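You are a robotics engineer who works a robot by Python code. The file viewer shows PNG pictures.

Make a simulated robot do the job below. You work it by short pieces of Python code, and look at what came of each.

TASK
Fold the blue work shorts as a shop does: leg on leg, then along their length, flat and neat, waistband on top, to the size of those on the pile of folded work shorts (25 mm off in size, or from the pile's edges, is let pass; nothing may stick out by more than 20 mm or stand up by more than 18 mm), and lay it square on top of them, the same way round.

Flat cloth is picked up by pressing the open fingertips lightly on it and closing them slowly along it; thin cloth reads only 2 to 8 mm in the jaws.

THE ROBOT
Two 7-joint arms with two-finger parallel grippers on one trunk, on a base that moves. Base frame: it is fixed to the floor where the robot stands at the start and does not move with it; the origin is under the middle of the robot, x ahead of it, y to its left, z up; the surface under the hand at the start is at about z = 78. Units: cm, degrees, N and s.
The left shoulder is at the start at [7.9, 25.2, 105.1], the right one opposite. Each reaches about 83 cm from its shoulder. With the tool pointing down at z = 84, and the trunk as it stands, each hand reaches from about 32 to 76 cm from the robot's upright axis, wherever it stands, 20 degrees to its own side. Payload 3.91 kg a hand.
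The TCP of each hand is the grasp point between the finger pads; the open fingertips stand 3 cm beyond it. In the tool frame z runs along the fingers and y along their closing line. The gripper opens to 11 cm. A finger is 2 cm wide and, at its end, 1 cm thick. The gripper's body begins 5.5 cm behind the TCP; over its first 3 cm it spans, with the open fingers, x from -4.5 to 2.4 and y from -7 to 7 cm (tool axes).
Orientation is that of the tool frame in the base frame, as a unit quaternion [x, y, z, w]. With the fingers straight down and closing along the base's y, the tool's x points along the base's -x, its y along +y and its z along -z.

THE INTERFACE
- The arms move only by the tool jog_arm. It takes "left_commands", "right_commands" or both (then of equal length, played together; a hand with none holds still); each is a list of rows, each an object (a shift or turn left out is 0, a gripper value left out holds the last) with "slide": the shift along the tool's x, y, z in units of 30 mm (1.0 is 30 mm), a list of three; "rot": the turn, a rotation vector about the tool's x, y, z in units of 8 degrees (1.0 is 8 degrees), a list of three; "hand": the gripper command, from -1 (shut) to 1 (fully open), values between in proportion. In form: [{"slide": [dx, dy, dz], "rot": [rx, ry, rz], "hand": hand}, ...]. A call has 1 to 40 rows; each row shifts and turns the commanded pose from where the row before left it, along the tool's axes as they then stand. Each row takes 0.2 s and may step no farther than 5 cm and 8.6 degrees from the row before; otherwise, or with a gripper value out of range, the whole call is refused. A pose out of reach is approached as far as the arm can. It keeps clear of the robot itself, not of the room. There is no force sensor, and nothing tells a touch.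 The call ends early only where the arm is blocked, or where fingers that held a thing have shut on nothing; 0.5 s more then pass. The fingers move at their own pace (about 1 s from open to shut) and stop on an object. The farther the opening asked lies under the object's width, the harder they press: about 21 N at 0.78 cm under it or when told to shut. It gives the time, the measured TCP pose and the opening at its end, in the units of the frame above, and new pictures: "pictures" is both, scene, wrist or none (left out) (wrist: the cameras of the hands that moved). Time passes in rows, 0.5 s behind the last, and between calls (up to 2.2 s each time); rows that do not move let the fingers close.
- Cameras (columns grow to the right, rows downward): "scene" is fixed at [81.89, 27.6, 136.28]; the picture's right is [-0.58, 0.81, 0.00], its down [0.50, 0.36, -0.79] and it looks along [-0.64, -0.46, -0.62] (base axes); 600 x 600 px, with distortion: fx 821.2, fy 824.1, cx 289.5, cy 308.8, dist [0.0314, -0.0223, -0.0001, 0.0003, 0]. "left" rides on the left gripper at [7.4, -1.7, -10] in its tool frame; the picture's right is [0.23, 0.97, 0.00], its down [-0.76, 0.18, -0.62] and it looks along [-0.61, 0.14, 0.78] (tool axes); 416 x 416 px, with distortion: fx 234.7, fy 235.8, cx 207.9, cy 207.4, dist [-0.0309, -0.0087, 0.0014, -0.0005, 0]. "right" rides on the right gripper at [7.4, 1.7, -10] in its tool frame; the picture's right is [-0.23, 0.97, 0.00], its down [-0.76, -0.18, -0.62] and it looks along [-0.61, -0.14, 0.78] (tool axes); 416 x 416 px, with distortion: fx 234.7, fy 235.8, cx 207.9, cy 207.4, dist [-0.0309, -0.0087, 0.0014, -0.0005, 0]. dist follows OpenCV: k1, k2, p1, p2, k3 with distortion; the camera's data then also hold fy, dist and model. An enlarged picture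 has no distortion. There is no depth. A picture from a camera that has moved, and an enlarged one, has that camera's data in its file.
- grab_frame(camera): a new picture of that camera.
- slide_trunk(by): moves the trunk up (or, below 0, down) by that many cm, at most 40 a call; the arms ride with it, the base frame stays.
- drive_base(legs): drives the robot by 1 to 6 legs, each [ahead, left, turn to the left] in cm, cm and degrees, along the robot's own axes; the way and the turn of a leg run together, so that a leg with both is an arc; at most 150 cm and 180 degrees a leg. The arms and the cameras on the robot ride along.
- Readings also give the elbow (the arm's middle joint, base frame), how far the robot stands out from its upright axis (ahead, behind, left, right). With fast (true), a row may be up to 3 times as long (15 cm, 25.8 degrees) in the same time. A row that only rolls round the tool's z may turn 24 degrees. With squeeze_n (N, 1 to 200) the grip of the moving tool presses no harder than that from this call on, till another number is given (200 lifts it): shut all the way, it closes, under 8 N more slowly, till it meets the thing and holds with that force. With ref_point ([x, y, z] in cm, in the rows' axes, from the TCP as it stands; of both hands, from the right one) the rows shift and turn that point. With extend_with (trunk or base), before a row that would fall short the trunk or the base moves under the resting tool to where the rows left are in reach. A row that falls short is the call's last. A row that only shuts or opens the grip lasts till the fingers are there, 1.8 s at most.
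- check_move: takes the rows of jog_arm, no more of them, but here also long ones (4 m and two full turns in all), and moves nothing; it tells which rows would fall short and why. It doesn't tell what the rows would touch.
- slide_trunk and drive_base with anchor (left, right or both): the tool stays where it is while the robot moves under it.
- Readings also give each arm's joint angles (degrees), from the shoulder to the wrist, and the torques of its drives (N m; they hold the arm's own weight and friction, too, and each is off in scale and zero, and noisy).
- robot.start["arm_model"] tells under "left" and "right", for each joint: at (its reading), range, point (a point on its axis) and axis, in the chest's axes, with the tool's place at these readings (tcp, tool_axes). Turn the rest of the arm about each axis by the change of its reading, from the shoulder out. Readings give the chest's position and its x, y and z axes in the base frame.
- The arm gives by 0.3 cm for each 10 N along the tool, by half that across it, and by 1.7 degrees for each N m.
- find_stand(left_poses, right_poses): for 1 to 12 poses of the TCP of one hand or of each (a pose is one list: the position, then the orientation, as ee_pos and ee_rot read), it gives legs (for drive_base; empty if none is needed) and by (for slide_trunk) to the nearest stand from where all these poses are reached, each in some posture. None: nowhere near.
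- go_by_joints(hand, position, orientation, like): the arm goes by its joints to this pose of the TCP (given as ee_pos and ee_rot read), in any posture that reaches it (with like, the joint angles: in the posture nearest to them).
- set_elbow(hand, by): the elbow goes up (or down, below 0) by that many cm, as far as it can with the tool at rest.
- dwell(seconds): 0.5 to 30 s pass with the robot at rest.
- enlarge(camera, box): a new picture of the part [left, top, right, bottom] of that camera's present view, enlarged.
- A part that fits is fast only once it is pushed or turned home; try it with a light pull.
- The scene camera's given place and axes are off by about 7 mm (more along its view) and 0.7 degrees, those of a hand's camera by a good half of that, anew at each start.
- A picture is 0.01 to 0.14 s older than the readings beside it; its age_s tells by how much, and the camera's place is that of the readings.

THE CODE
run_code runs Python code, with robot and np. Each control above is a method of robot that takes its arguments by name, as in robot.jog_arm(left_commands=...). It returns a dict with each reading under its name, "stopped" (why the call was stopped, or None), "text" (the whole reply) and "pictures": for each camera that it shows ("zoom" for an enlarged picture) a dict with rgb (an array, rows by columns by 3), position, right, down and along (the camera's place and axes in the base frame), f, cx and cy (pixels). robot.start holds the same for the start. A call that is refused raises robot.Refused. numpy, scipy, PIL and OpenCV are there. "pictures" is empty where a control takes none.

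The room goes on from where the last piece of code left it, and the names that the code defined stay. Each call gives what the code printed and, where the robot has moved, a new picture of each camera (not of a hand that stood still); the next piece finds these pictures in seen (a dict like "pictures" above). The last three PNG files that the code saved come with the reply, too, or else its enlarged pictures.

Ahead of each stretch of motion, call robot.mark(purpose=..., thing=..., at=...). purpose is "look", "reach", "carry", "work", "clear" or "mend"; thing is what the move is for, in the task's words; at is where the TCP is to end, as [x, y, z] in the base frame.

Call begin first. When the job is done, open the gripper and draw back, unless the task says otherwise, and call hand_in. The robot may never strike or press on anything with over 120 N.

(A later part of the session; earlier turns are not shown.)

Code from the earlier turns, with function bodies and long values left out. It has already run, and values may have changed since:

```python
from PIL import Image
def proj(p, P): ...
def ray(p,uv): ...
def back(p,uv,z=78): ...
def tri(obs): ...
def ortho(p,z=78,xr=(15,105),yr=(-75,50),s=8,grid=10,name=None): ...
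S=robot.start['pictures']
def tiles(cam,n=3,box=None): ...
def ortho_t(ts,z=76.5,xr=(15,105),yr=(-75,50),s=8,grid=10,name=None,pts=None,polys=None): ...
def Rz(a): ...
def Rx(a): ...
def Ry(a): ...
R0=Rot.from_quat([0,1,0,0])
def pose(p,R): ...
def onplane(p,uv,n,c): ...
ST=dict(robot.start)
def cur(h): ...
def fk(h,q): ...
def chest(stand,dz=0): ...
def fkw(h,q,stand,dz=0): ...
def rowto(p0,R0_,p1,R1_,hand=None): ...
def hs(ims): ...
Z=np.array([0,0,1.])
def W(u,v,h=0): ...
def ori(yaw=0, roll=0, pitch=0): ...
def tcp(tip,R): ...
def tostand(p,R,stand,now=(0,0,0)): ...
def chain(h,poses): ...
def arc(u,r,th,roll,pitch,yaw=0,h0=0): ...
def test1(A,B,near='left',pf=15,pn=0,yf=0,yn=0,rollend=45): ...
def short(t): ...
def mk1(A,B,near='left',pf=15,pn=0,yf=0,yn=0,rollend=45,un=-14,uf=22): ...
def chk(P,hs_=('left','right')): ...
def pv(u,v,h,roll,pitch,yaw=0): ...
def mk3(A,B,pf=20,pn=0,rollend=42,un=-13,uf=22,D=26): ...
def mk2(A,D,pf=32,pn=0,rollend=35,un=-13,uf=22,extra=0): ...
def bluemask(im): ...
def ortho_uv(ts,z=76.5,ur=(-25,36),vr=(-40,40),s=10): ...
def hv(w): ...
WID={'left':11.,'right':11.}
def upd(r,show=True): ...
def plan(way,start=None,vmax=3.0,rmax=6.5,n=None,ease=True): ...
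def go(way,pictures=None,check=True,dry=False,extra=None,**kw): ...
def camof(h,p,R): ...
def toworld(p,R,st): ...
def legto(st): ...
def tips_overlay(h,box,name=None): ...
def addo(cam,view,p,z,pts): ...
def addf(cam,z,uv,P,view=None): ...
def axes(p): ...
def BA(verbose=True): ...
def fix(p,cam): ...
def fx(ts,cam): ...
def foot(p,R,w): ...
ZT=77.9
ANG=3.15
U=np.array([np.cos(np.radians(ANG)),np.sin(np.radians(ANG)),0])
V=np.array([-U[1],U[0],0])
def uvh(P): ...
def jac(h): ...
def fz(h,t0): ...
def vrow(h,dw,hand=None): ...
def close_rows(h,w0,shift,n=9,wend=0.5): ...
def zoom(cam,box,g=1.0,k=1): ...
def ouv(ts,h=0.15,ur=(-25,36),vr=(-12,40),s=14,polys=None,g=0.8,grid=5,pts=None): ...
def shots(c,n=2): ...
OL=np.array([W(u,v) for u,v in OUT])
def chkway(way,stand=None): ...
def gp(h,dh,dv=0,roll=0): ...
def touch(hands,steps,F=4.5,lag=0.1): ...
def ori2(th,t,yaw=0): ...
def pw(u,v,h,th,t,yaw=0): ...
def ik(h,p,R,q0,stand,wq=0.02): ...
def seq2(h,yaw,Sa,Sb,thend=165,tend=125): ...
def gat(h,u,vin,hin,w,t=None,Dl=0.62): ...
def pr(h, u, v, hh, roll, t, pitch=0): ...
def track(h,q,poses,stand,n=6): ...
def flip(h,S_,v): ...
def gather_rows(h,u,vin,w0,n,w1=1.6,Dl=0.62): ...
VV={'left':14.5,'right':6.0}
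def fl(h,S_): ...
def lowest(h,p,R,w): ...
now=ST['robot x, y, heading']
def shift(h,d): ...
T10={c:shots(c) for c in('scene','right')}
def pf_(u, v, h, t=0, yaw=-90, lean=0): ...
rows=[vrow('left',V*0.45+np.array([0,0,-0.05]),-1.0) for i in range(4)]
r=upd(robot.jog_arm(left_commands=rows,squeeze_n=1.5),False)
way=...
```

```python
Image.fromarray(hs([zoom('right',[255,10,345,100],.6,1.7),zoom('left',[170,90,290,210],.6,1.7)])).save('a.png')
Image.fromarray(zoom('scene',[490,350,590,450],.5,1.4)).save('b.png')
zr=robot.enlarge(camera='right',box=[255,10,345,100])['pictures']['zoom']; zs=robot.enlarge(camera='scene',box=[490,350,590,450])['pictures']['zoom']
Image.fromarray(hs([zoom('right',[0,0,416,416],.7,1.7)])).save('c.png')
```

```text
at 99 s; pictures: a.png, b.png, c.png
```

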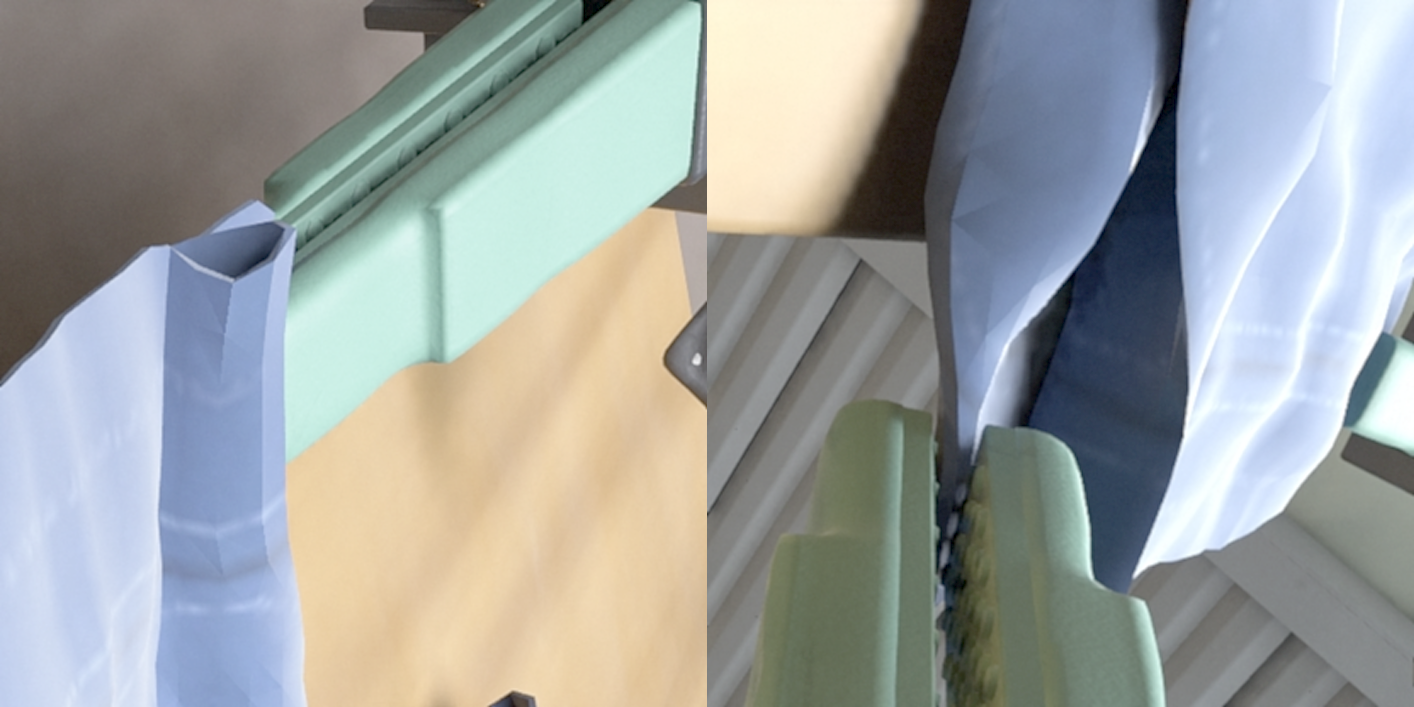

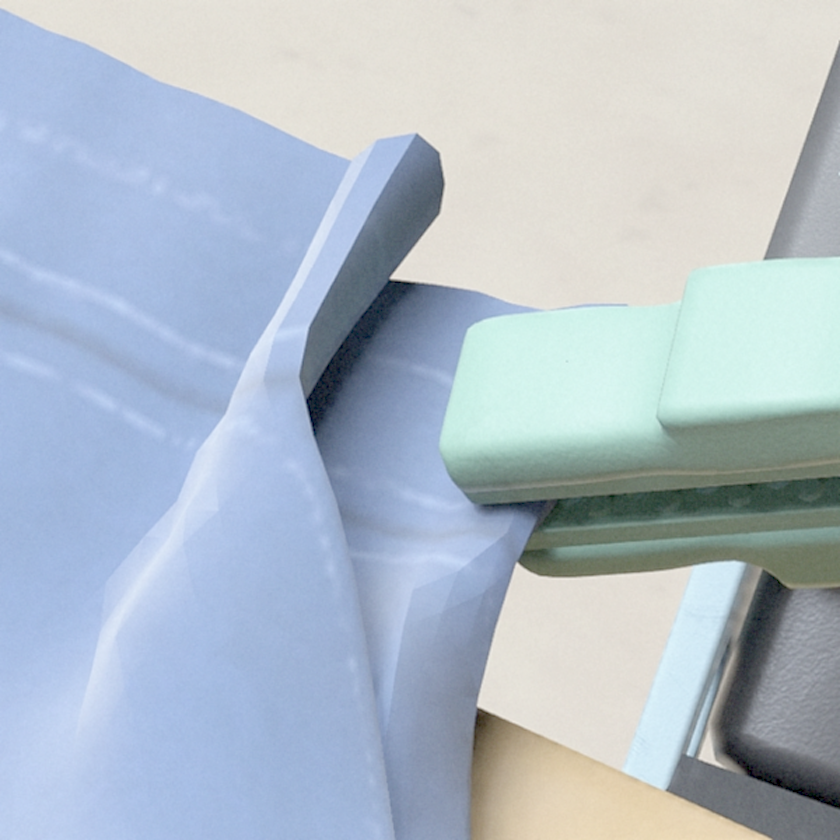

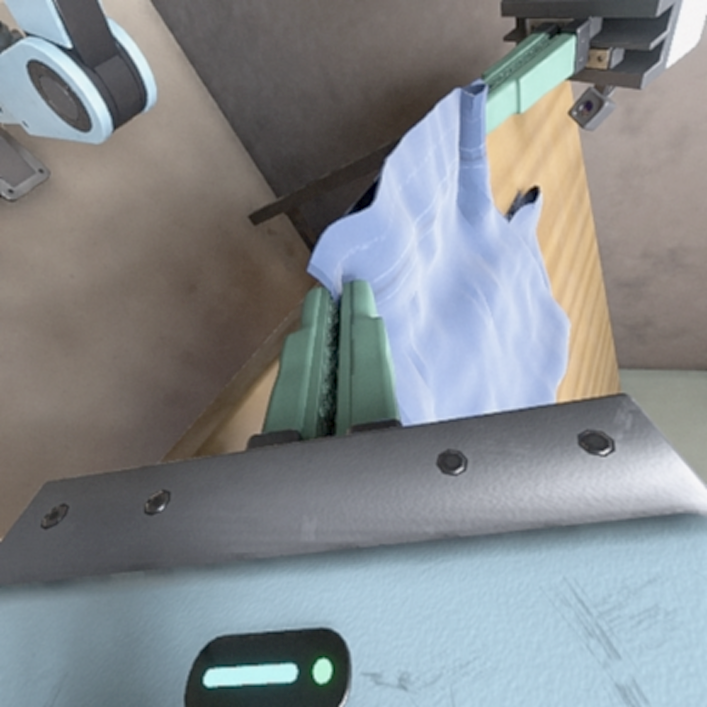

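```python
robot.mark(purpose='mend',thing='blue work shorts: curled waistband corner',at=[float(v) for v in pr('left',-28.5,17,2.0,168,60)[0]])
def lowfix(u,v,h,roll,t,w):
    p,R=pr('left',u,v,h,roll,t); yv=R.apply([0,1,0]); yv=yv*np.sign(yv[2]); return (p+yv*(w-0.5)/2,R,w)
WID.update(left=0.45)
way={'left':[lowfix(-28.3,19.8,2.2,164,57,2.4),lowfix(-28.5,18.4,2.0,166,59,3.6),lowfix(-28.6,16.9,1.9,168,61,3.6),lowfix(-28.6,16.9,2.1,168,61,2.2),lowfix(-28.6,16.9,2.3,168,61,1.0)]}
print([lowest('left',*a) for a in way['left']])
rows,ws=plan(way,n=12,ease=False); rows['left_commands']+=[{'hand':-1.0}]*3
t=robot.check_move(**rows)['text']; print(t)
if 'every row' in t:
    r=upd(robot.jog_arm(**rows,squeeze_n=12))
    Image.fromarray(hs([zoom('right',[235,0,365,130],.6,1.7),zoom('left',[130,60,310,240],.6,1.7)])).save('a.png')
    Image.fromarray(zoom('scene',[440,320,600,480],.5,1.4)).save('b.png')
```

```text
[(np.float64(0.96), [1, -2.2, 3]), (np.float64(0.75), [1, -2.8, 3]), (np.float64(0.65), [1, -2.8, 3]), (np.float64(0.85), [1, -2.1, 3]), (np.float64(1.05), [1, -1.5, 3])]
every row is in reach
stopped: None t 102.5 base [-11.28, 2.94, 3.1] chest [-5.06, 3.51, 106.19]
left [19.1  12.99 81.89] tip uvh [-28.61  16.83   2.53] w 0.06 q [65.8, 61.9, -61.5, 141.6, 82.9, -37.2, -108.8] tq [12.59, 6.58, 5.23, 3.65, 0.09, 0.6, -0.07] elb [4.91, 57.39, 90.8]
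right [20.52 -6.42 82.04] tip uvh [-28.26   2.51   2.5 ] w 0.36 q [63.8, 66.2, -56.0, 141.8, -91.3, 41.6, -107.1] tq [8.49, 6.63, 5.45, 2.89, 0.34, -0.58, 0.05] elb [8.89, -50.49, 92.49]
at 103 s; pictures: scene, left, a.png, b.png
```

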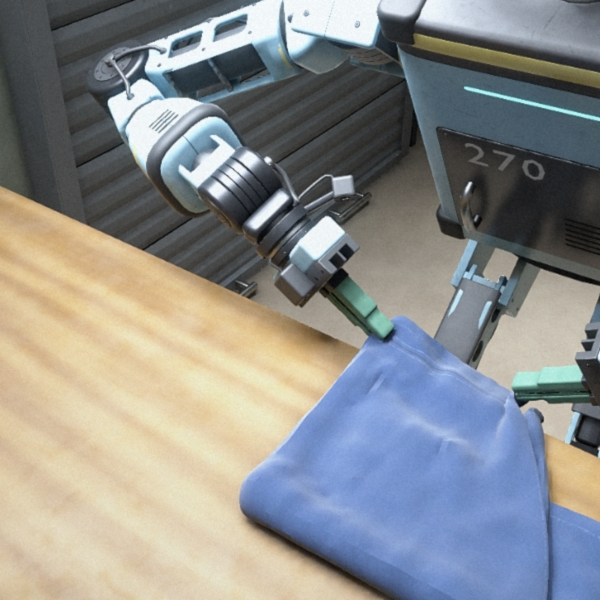

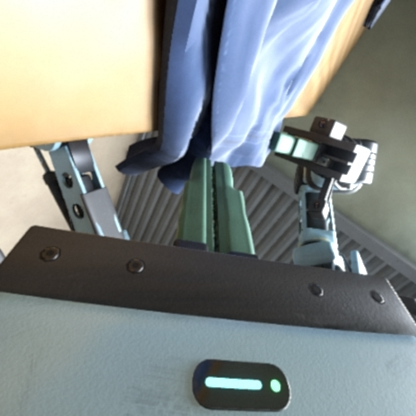

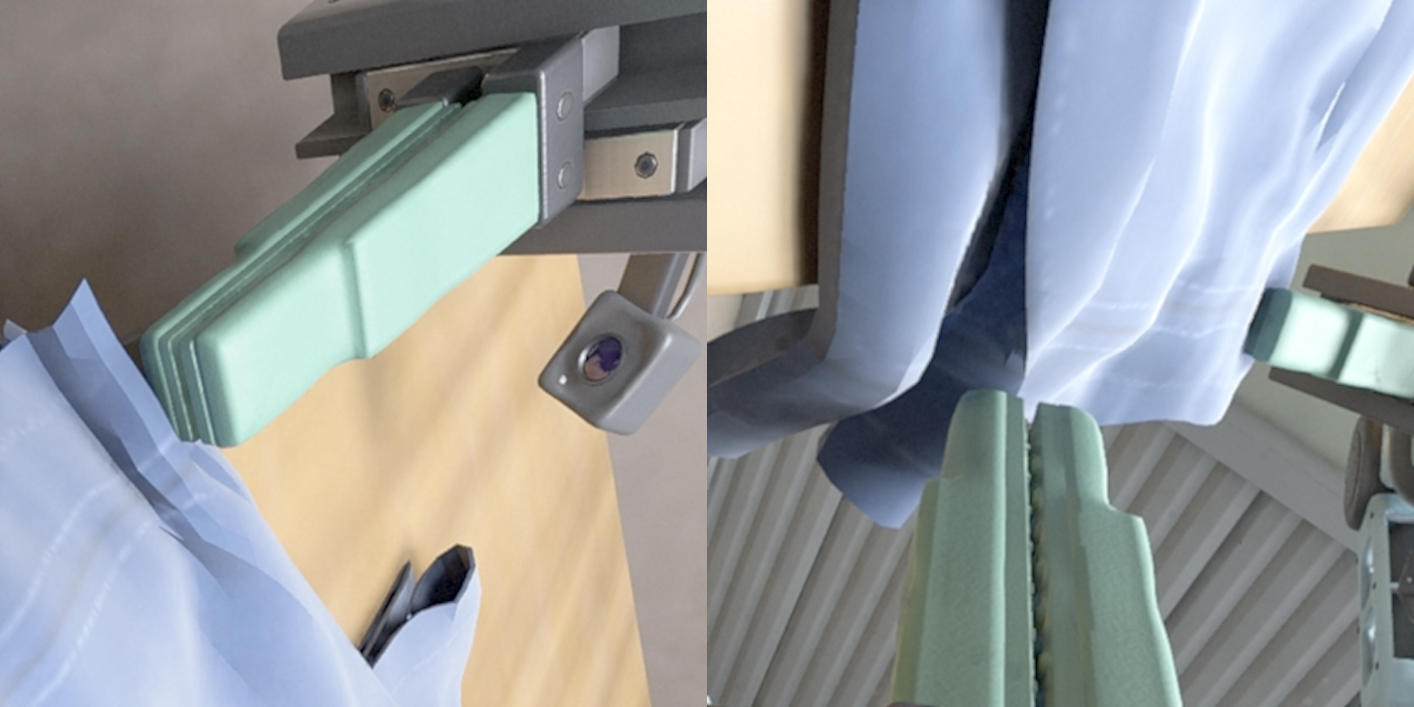

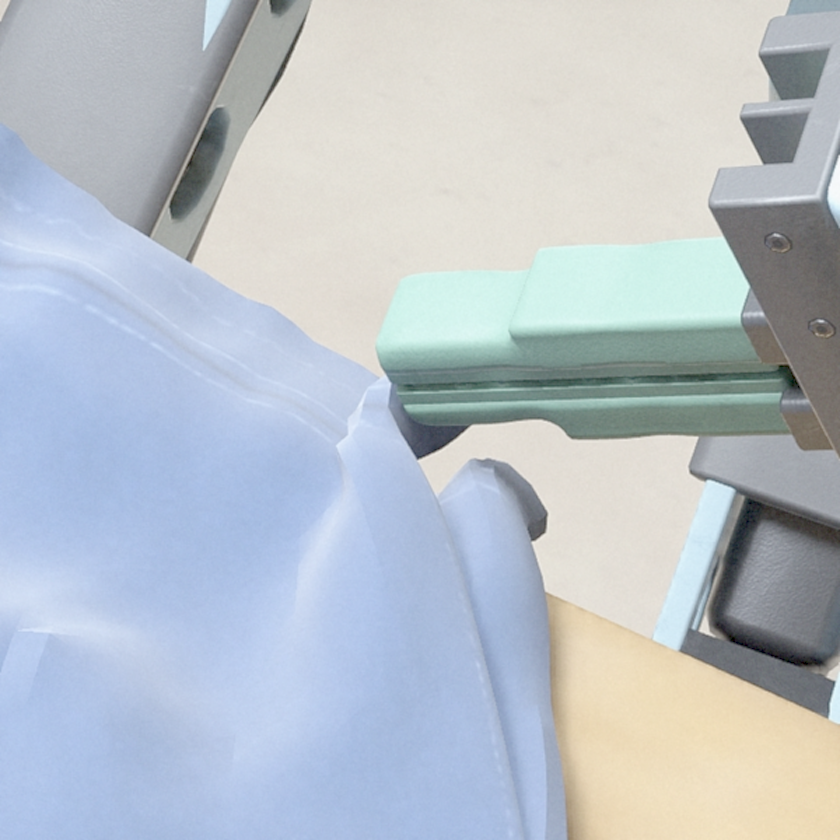

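```python
WID.update(left=0.3,right=0.5)
way={'left':[(*pr('left',-28.5,19.2,4.0,166,59),2.4),(*pr('left',-26.5,23,7,156,50),4.0),(*pr('left',-18,26,12,125,26),5.2),(*pf_(-5,25.5,9,8),6.0)],
     'right':[(*pr('right',-28,1.2,3.6,162,56),2.6),(*pr('right',-26.5,-1.5,6,156,50),4.0),(*pr('right',-18,0,12,125,26),5.2),(*pf_(-5,5.5,9,8),6.0)]}
robot.mark(purpose='reach',thing='folded blue work shorts, the fold',at=[float(v) for v in pf_(-4,25.5,0.5,12)[0]])
rows1,ws=plan({h:way[h][:1] for h in way},n=4,ease=False); WID.update(ws)
rows2,ws=plan({h:way[h][1:] for h in way},start={h:way[h][0][:2] for h in way})
rows={k:rows1[k]+rows2[k] for k in rows1}
t=robot.check_move(**rows)['text']; print(t)
if 'every row' in t:
    r=upd(robot.jog_arm(**rows,squeeze_n=200)); WID.update(ws)
    T11={c:shots(c) for c in('left','right','scene')}
    Image.fromarray(hs([ouv(T11[c],h=1.2,ur=(-30,6),vr=(-6,36),s=14,polys=[OL]) for c in T11])).save('c.png')
    Image.fromarray(hs([zoom('left',[60,0,360,300],.6,1.7),zoom('right',[60,0,360,300],.6,1.7)])).save('a.png')
    for c in('left','right'): print(c,uvh(T11[c][0]['position']))
```

```text
every row is in reach
stopped: stopped in row 7 (left hand): the arm was blocked; the commanded pose is now the measured one t 104.4 base [-11.28, 2.94, 3.1] chest [-5.07, 3.49, 106.19]
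left [19.64 16.82 84.69] tip uvh [-27.85  20.75   5.12] w 3.88 q [70.0, 69.3, -56.7, 143.8, 92.8, -42.0, -105.0] tq [12.54, 8.31, 5.14, 2.05, 0.04, 0.51, 0.0] elb [3.58, 59.5, 94.8]
right [21.34 -8.89 84.18] tip uvh [-27.55  -0.09   4.52] w 3.96 q [66.4, 71.0, -52.2, 142.9, -85.1, 44.7, -105.6] tq [8.64, 7.25, 5.69, 1.99, 0.39, -0.61, -0.03] elb [8.19, -51.79, 95.22]
left [-21.50159072  34.04043273   9.04691539]
right [-33.8304462   -7.71515591  15.58325882]
at 104 s; pictures: scene, right, left, c.png, a.png
```

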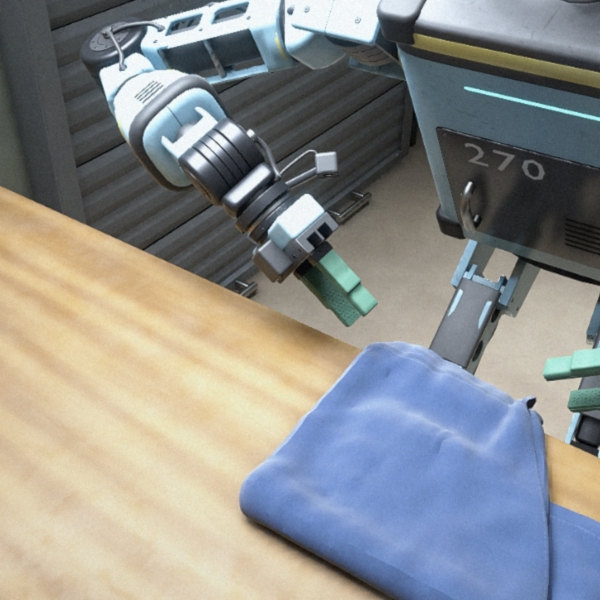

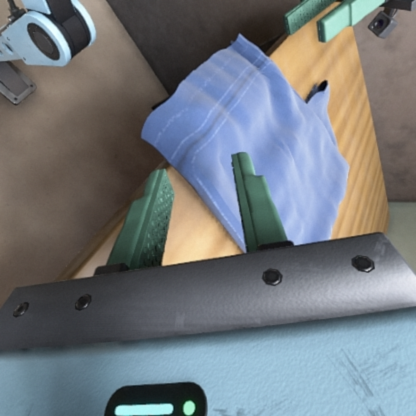

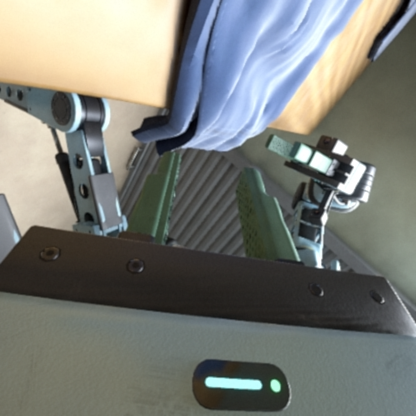

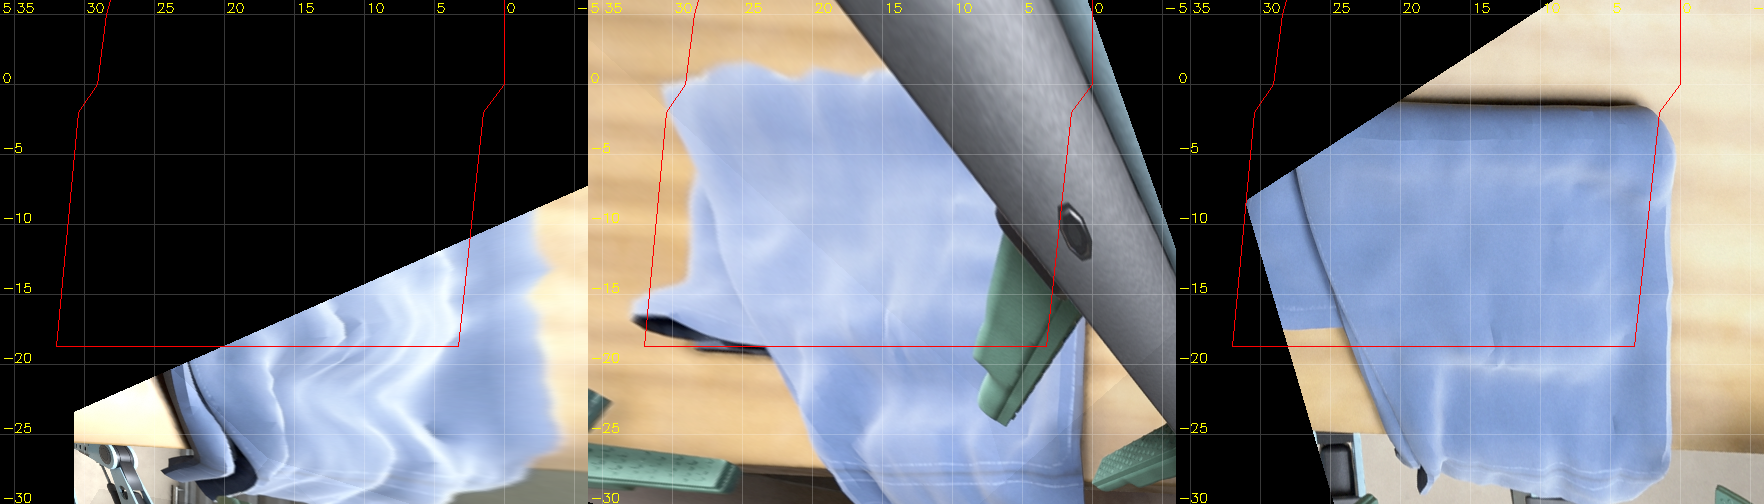

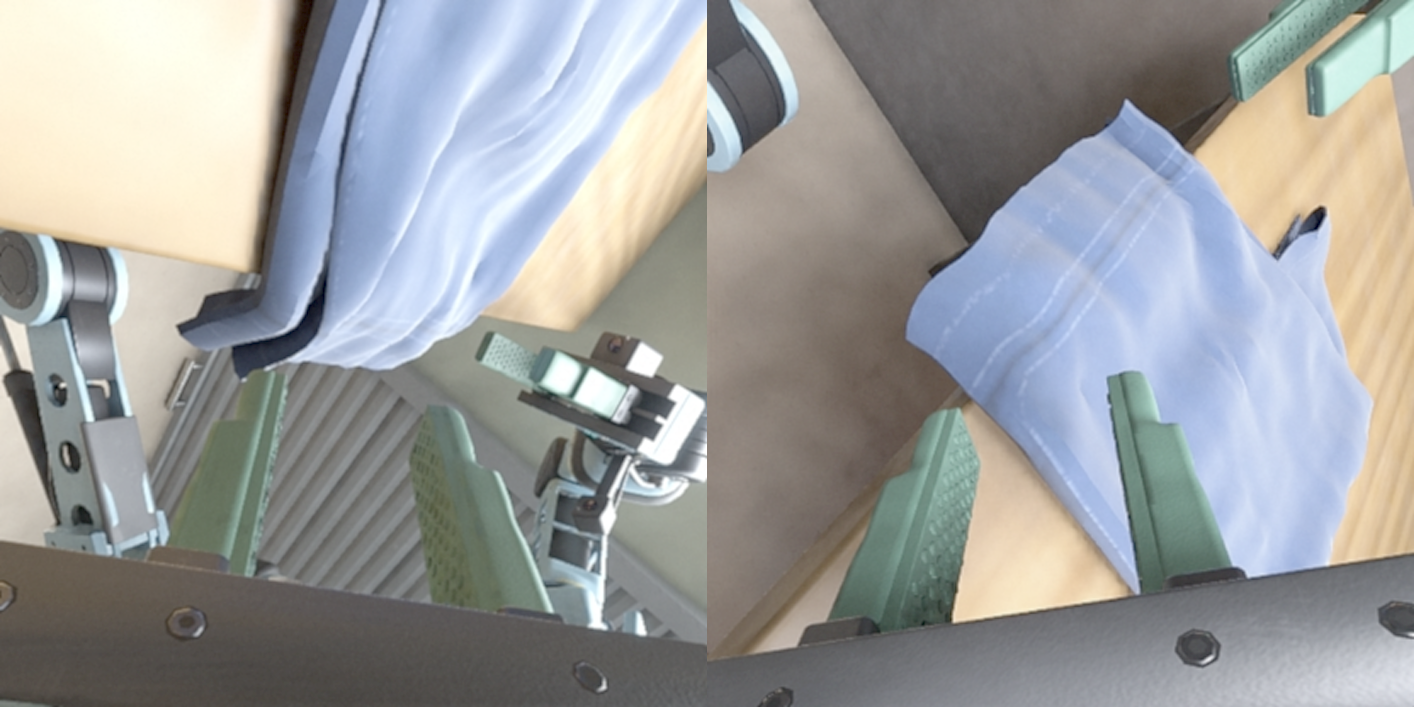

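```python
WID.update(left=3.9,right=3.96)
way={'left':[(*pr('left',-24,22,8,150,48),4.4),(*pr('left',-16,25,12,122,24),5.2),(*pf_(-5,25.5,9,8),6.0)],
     'right':[(*pr('right',-24,0,7.6,150,48),4.4),(*pr('right',-16,1.5,12,122,24),5.2),(*pf_(-5,5.5,9,8),6.0)]}
for h in way: print(h,[q.round().tolist() for q,e,pts in track(h,np.array(ST[h+'_joint angles']),[a[:2] for a in way[h]],ST['robot x, y, heading'])])
r=go(way)
if r:
    T11={c:shots(c) for c in('left','right','scene')}
    Image.fromarray(hs([ouv(T11[c],h=1.2,ur=(-30,6),vr=(-6,36),s=14,polys=[OL]) for c in T11])).save('c.png')
    Image.fromarray(hs([zoom('left',[60,0,360,300],.6,1.7),zoom('right',[60,0,360,300],.6,1.7)])).save('a.png')
    for c in('left','right'): print(c,uvh(T11[c][0]['position']))
```

```text
left [[82.0, 65.0, -54.0, 139.0, 97.0, -56.0, -86.0], [105.0, 50.0, -59.0, 123.0, 97.0, -88.0, -51.0], [116.0, 27.0, -74.0, 86.0, 90.0, -107.0, -31.0]]
right [[78.0, 64.0, -51.0, 139.0, -84.0, 58.0, -87.0], [105.0, 41.0, -59.0, 121.0, -87.0, 89.0, -45.0], [117.0, 14.0, -74.0, 78.0, -92.0, 107.0, -26.0]]
stopped: None t 108.2 base [-11.28, 2.94, 3.1] chest [-5.03, 3.5, 106.11]
left [42.77 20.3  89.85] tip uvh [-4.98 25.47  8.98] w 5.92 q [121.2, 28.4, -81.1, 86.3, 94.6, -102.3, -31.0] tq [29.2, 0.8, 7.66, -0.18, 0.02, -0.18, -0.03] elb [25.29, 43.5, 104.6]
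right [43.85  0.43 89.73] tip uvh [-5.02  5.54  8.86] w 5.96 q [120.0, 14.9, -79.3, 77.6, -87.4, 103.2, -26.9] tq [21.14, 0.18, 7.33, -0.42, 0.12, 0.2, 0.09] elb [31.1, -25.61, 103.9]
 err left [ 0.02 -0.05 -0.02] [ 0.3  -0.12 -0.08]
 err right [-0.    0.05 -0.14] [-0.26  0.43  0.28]
left [-5.18833055 32.9032611  22.28210382]
right [-1.17579127 12.89221765 21.14725427]
at 108 s; pictures: scene, right, left, c.png, a.png
```

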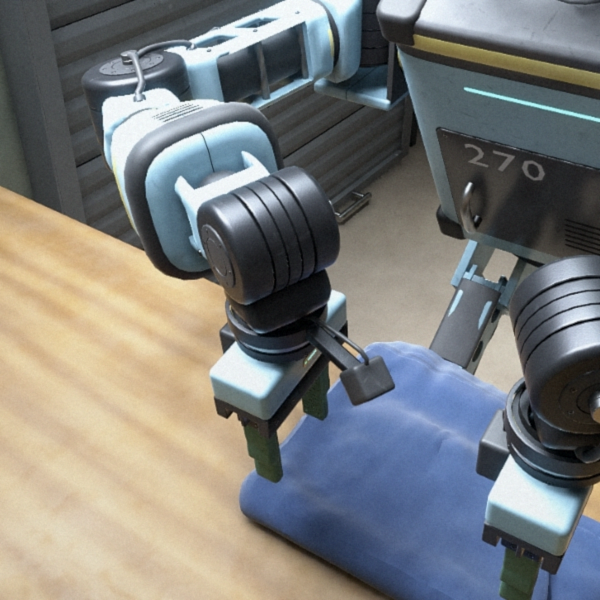

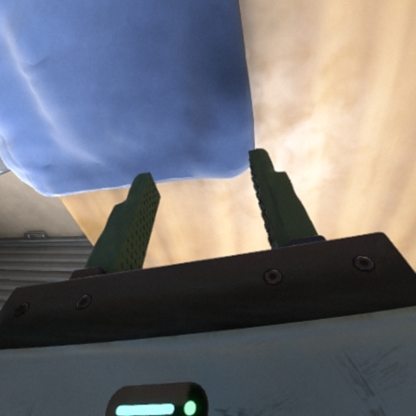

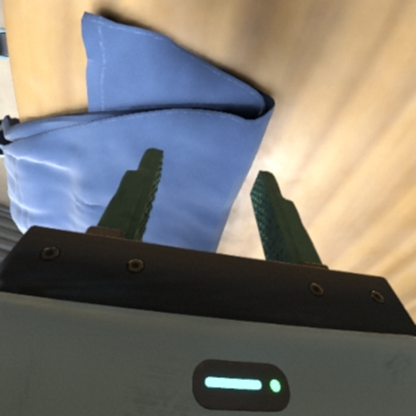

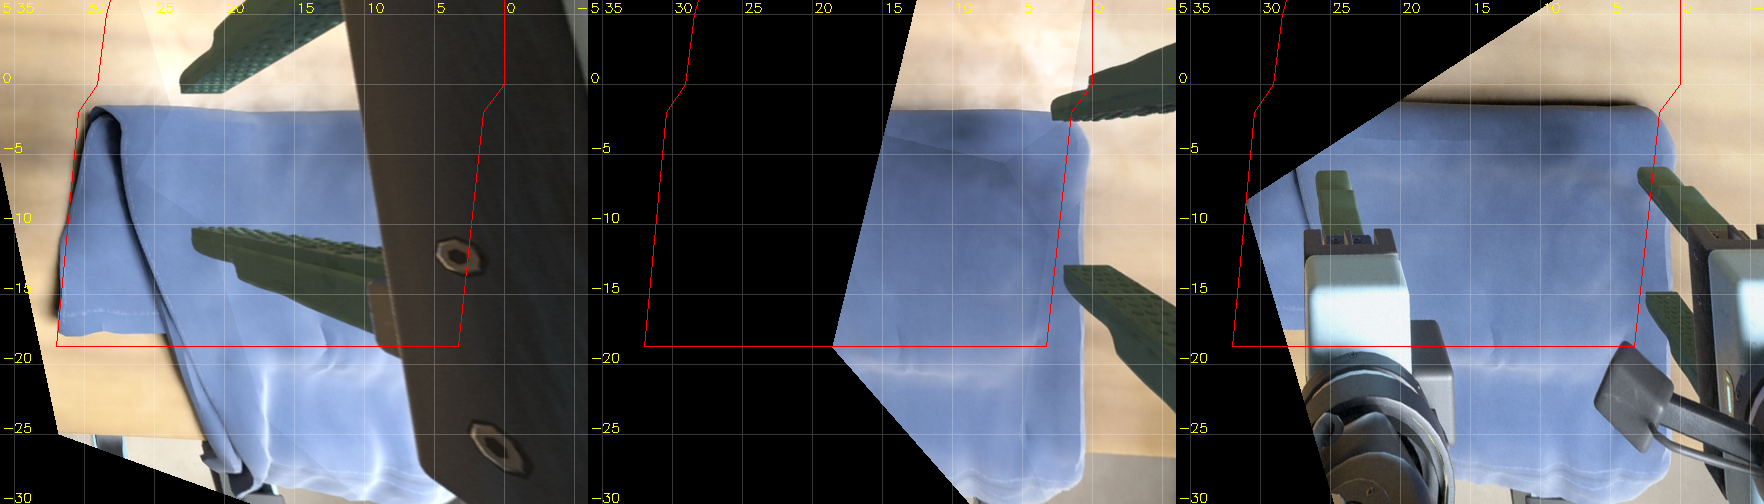

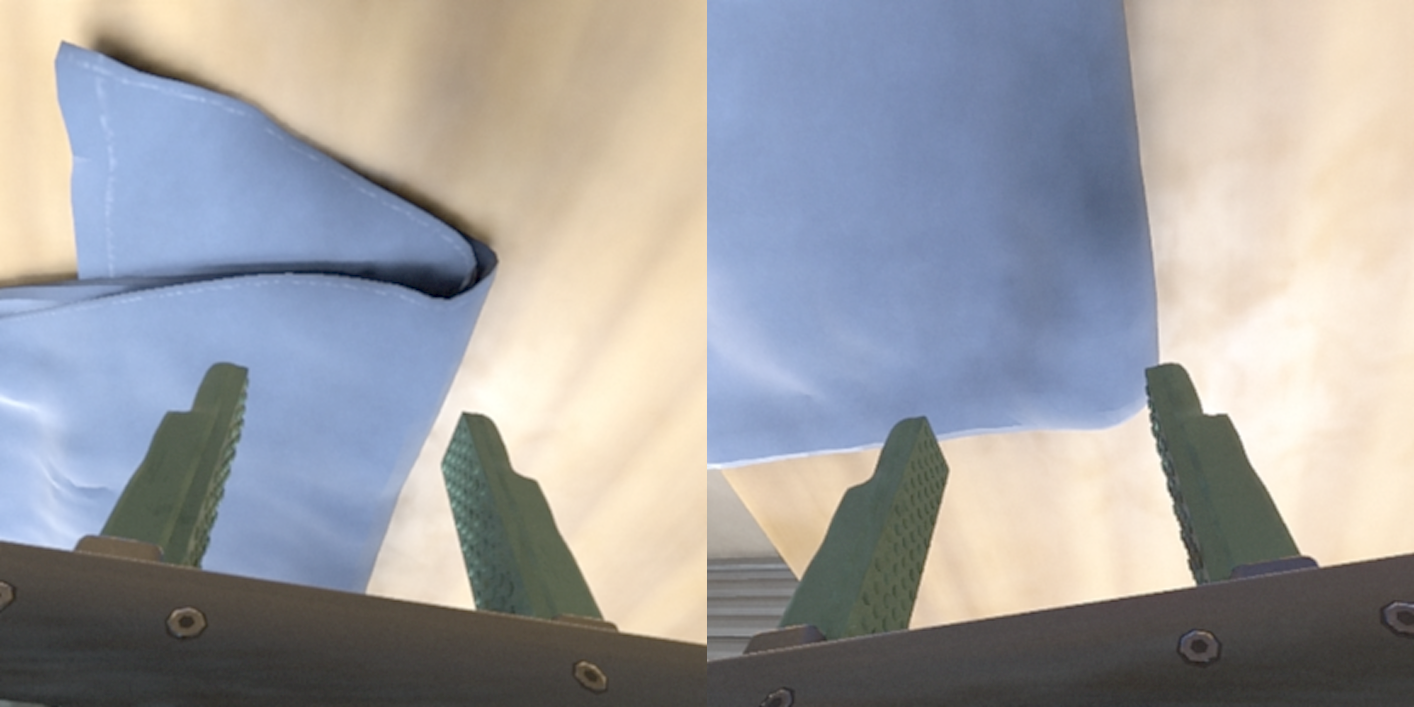

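```python
Image.fromarray(hs([zoom('left',[205,70,295,160],.45,2.0),zoom('scene',[220,440,340,560],.6,1.386)])).save('a.png')
for c,uv in (('left',(274,103)),('left',(262,118)),('left',(254,119)),('left',(200,108))):
    p=fix(seen[c],c); print(uv,[uvh(back(p,[uv],ZT+h))[0].round(2).tolist() for h in (1,2,3)])
hs_=[]
for h in (1.0,2.0,3.0):
    hs_.append(np.vstack([ouv(T11[c],h=h,ur=(-10,2),vr=(-3,33),s=14,grid=2) for c in T11]))
Image.fromarray(hs(hs_)).save('b.png')
```

```text
(274, 103) [[-1.6, 29.18, 1.0], [-1.77, 29.35, 2.0], [-1.94, 29.53, 3.0]]
(262, 118) [[-2.12, 27.76, 1.0], [-2.27, 28.0, 2.0], [-2.41, 28.25, 3.0]]
(254, 119) [[-2.75, 27.5, 1.0], [-2.87, 27.75, 2.0], [-2.98, 28.0, 3.0]]
(200, 108) [[-7.56, 27.14, 1.0], [-7.44, 27.41, 2.0], [-7.33, 27.68, 3.0]]
at 108 s; pictures: a.png, b.png
```

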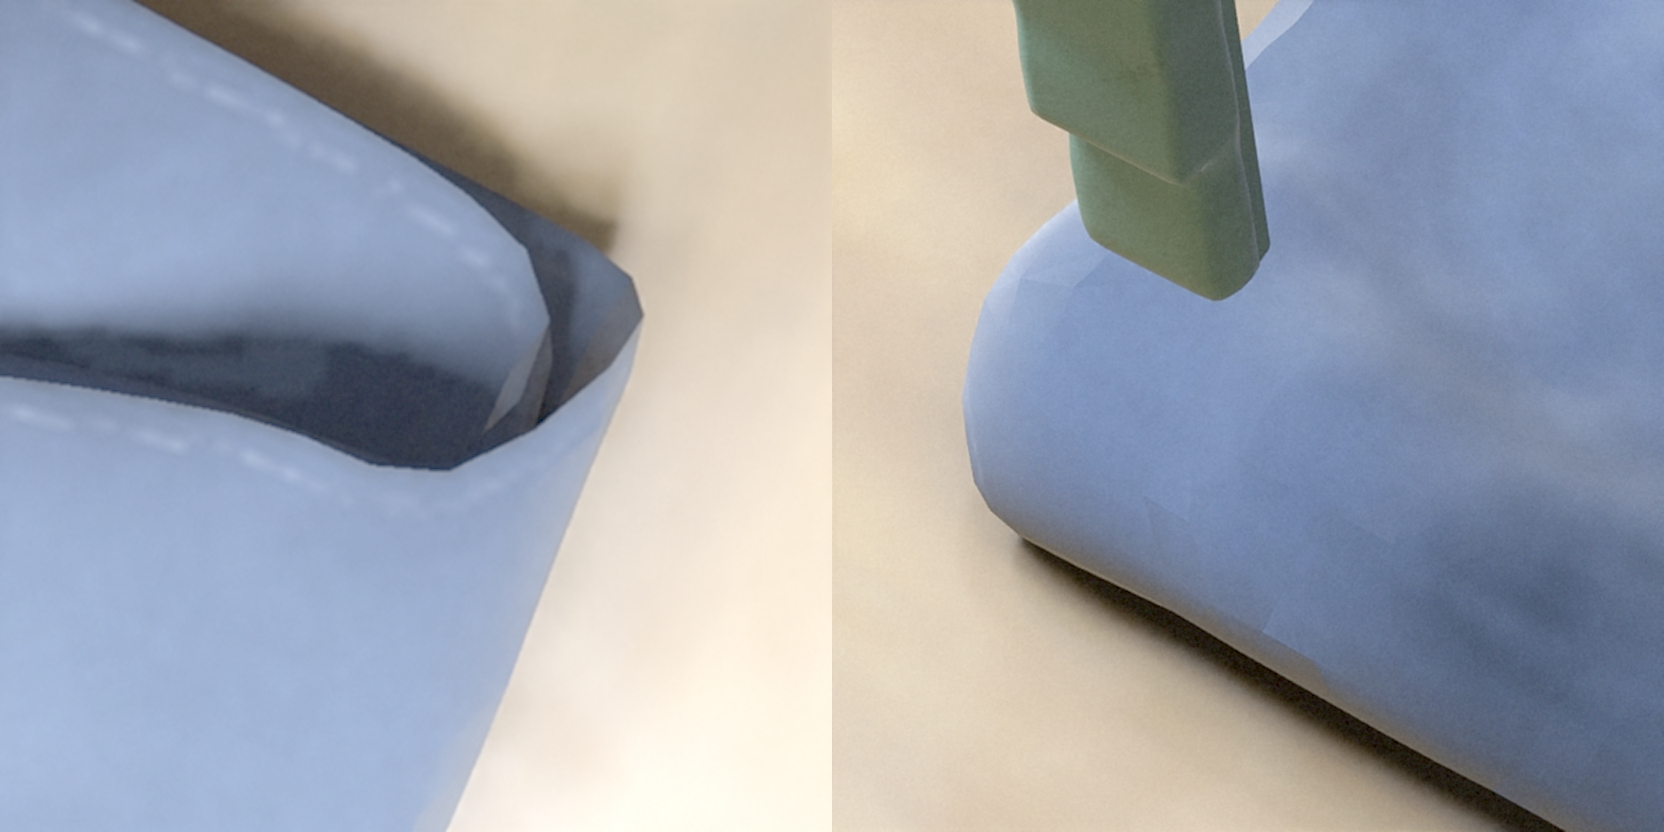

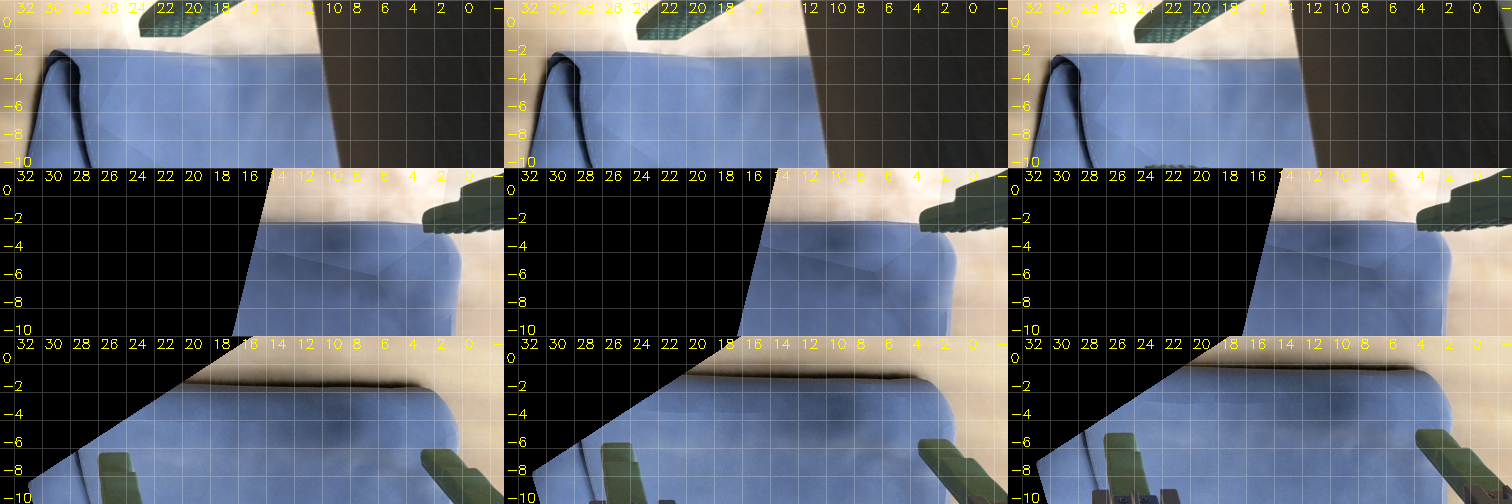

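```python
def gf(v,uin,hin,w,Dl):
    t=np.arcsin(Dl/(w+0.7)); return pf_(uin+w/2*np.cos(t),v,hin-w/2*np.sin(t),np.degrees(t))
FV={'left':25.0,'right':4.6}; FU={'left':-6.95,'right':-7.1}; W0=5.95
way={h:[gf(FV[h],FU[h],4.5,W0,0.95),gf(FV[h],FU[h],1.65,W0,0.95)] for h in FV}
r=go(way,vmax=1.3)
TQ0={h:np.array(ST[h+'_joint torques']) for h in FV}; P0={h:cur(h) for h in FV}
touch(['left','right'],[0.3,0.2,0.2,0.15,0.15],F=3.5,lag=0.15)
for h in FV: print(h,np.round(np.array(ST[h+'_joint torques'])-TQ0[h],2),ST[h+'_width'],np.round(np.degrees((cur(h)[1]*P0[h][1].inv()).as_rotvec()),2))
Image.fromarray(hs([zoom('left',[90,20,330,260],.55,1.7),zoom('right',[90,20,330,260],.55,1.7)])).save('a.png')
Image.fromarray(zoom('scene',[210,380,430,600],.6,1.3)).save('b.png')
```

```text
stopped: None t 110.3 base [-11.28, 2.94, 3.1] chest [-5.04, 3.5, 106.13]
left [43.76 19.94 82.17] tip uvh [-4.03 25.03  1.3 ] w 5.92 q [114.0, 26.8, -83.3, 82.8, 88.6, -96.1, -34.0] tq [28.32, -0.27, 7.5, 0.25, -0.03, -0.1, -0.14] elb [25.4, 42.61, 100.6]
right [44.83 -0.42 82.16] tip uvh [-4.07  4.66  1.29] w 5.96 q [113.7, 15.9, -82.6, 76.3, -92.9, 96.4, -29.9] tq [21.36, -0.81, 7.29, 0.23, 0.08, 0.09, 0.02] elb [30.6, -26.22, 100.09]
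 err left [-0.02  0.03  0.08] [-0.12  0.06 -0.22]
 err right [0.07 0.05 0.07] [ 0.13 -0.18 -0.23]
left down 0.3 tip [-4.02 25.05  0.98] lag -0.02 F 0.4 None
right down 0.3 tip [-4.05  4.65  0.98] lag -0.01 F 0.5 None
left down 0.5 tip [-4.02 25.03  0.79] lag -0.01 F 0.8 None
right down 0.5 tip [-4.04  4.66  0.81] lag 0.02 F 0.7 None
left down 0.7 tip [-4.01 25.03  0.61] lag 0.01 F 1.0 None
right down 0.7 tip [-4.04  4.66  0.58] lag -0.01 F 1.7 None
left down 0.85 tip [-4.03 25.02  0.48] lag 0.03 F 0.7 None
right down 0.85 tip [-4.06  4.66  0.45] lag 0.01 F 1.9 None
left down 1.0 tip [-4.03 24.99  0.33] lag 0.03 F 1.4 None
right down 1.0 tip [-4.08  4.65  0.35] lag 0.06 F 3.0 None
left [-0.37  0.02 -0.91  0.18  0.06 -0.12  0.02] 5.92 [0. 0. 0.]
right [-1.65 -0.27 -0.78 -0.26 -0.11  0.03 -0.09] 5.96 [0. 0. 0.]
at 113 s; pictures: scene, right, left, a.png, b.png
```

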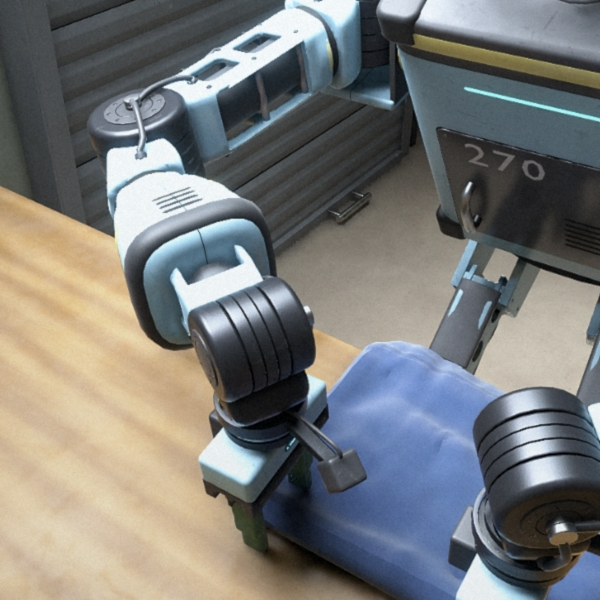

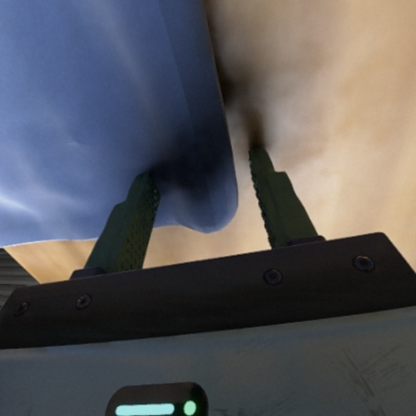

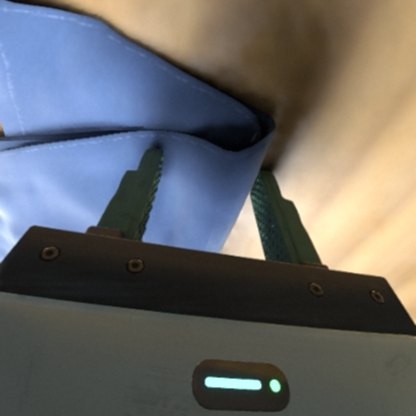

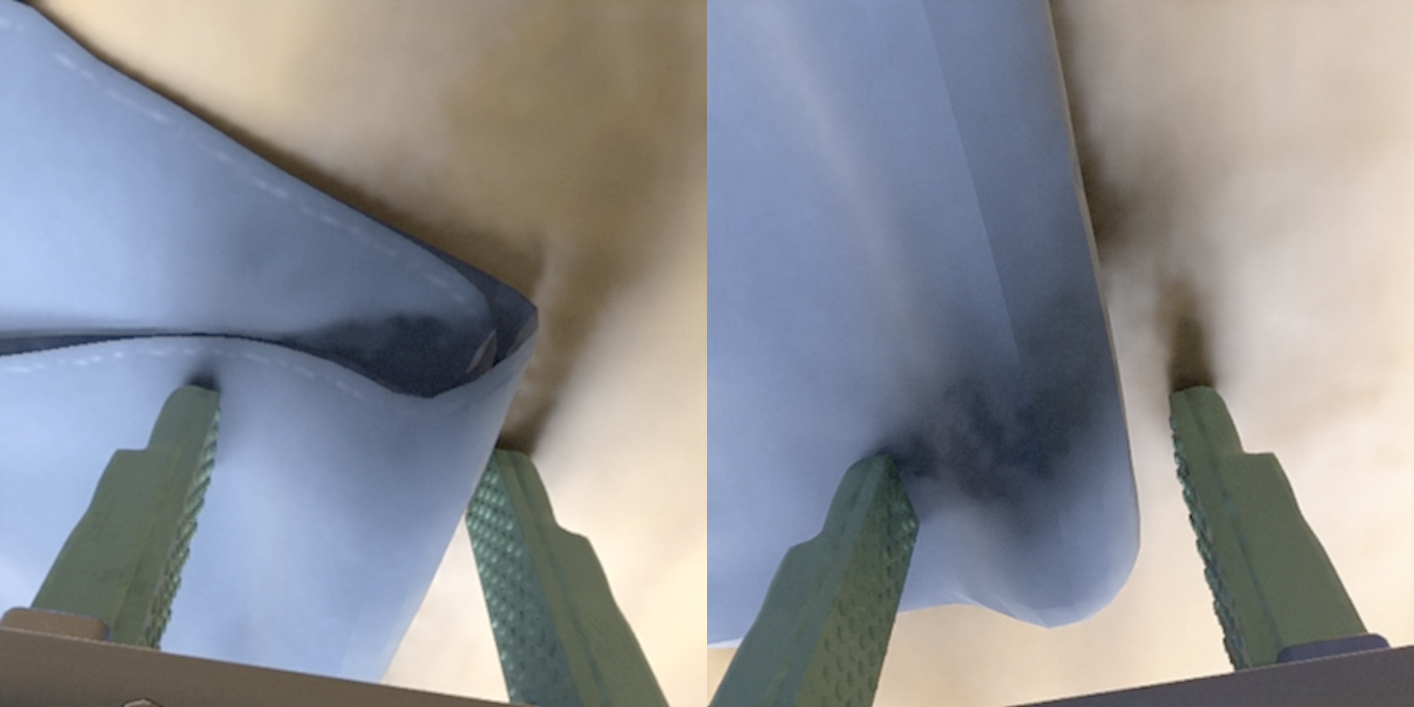

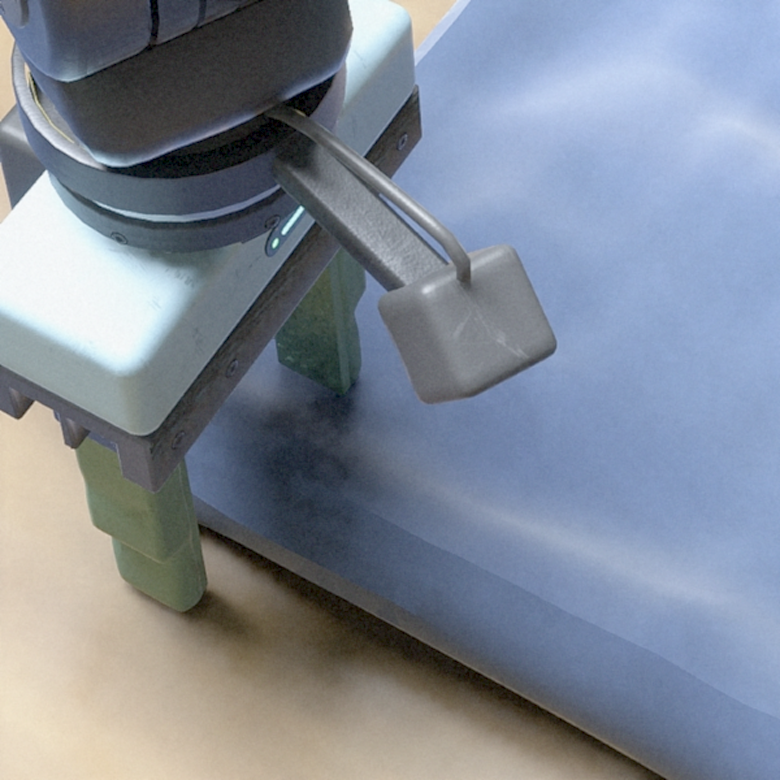

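```python
def fold_rows(h,n=11,w1=1.9):
    ws=np.linspace(5.94,w1,n+1); Ds=np.linspace(0.95,0.6,n+1)
    P=[gf(FV[h],FU[h],0.76-0.08*min(1,i/3),w,D) for i,(w,D) in enumerate(zip(ws,Ds))]
    return [rowto(*P[i],*P[i+1],hv(ws[i+1])) for i in range(n)]+[{'hand':hv(1.5)},{'hand':hv(1.1)},{'hand':-1.0},{'hand':-1.0}]
r=upd(robot.jog_arm(left_commands=fold_rows('left'),right_commands=fold_rows('right'))); WID.update(left=0,right=0)
print([fz(h,TQ0[h]) for h in FV])
Image.fromarray(hs([zoom('left',[120,50,310,240],.5,1.9),zoom('right',[110,70,300,260],.5,1.9)])).save('a.png')
Image.fromarray(zoom('scene',[210,380,430,600],.6,1.3)).save('b.png')
```

```text
stopped: None t 116.8 base [-11.28, 2.94, 3.1] chest [-5.11, 3.47, 106.19]
left [42.02 19.78 81.33] tip uvh [-6.05 24.95  0.51] w 1.2 q [112.8, 26.8, -83.7, 82.4, 92.3, -97.7, -34.0] tq [26.25, 1.23, 6.77, -0.11, -0.25, -0.28, -0.06] elb [25.3, 42.61, 99.99]
right [42.99 -0.6  81.47] tip uvh [-6.17  4.58  0.65] w 0.9 q [112.2, 16.0, -82.3, 76.5, -89.8, 98.5, -29.3] tq [18.24, -0.52, 5.53, -0.42, -0.05, 0.02, -0.05] elb [30.49, -26.29, 99.41]
[3.3755917815149745, 6.077653830167974]
at 117 s; pictures: scene, right, left, a.png, b.png
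```

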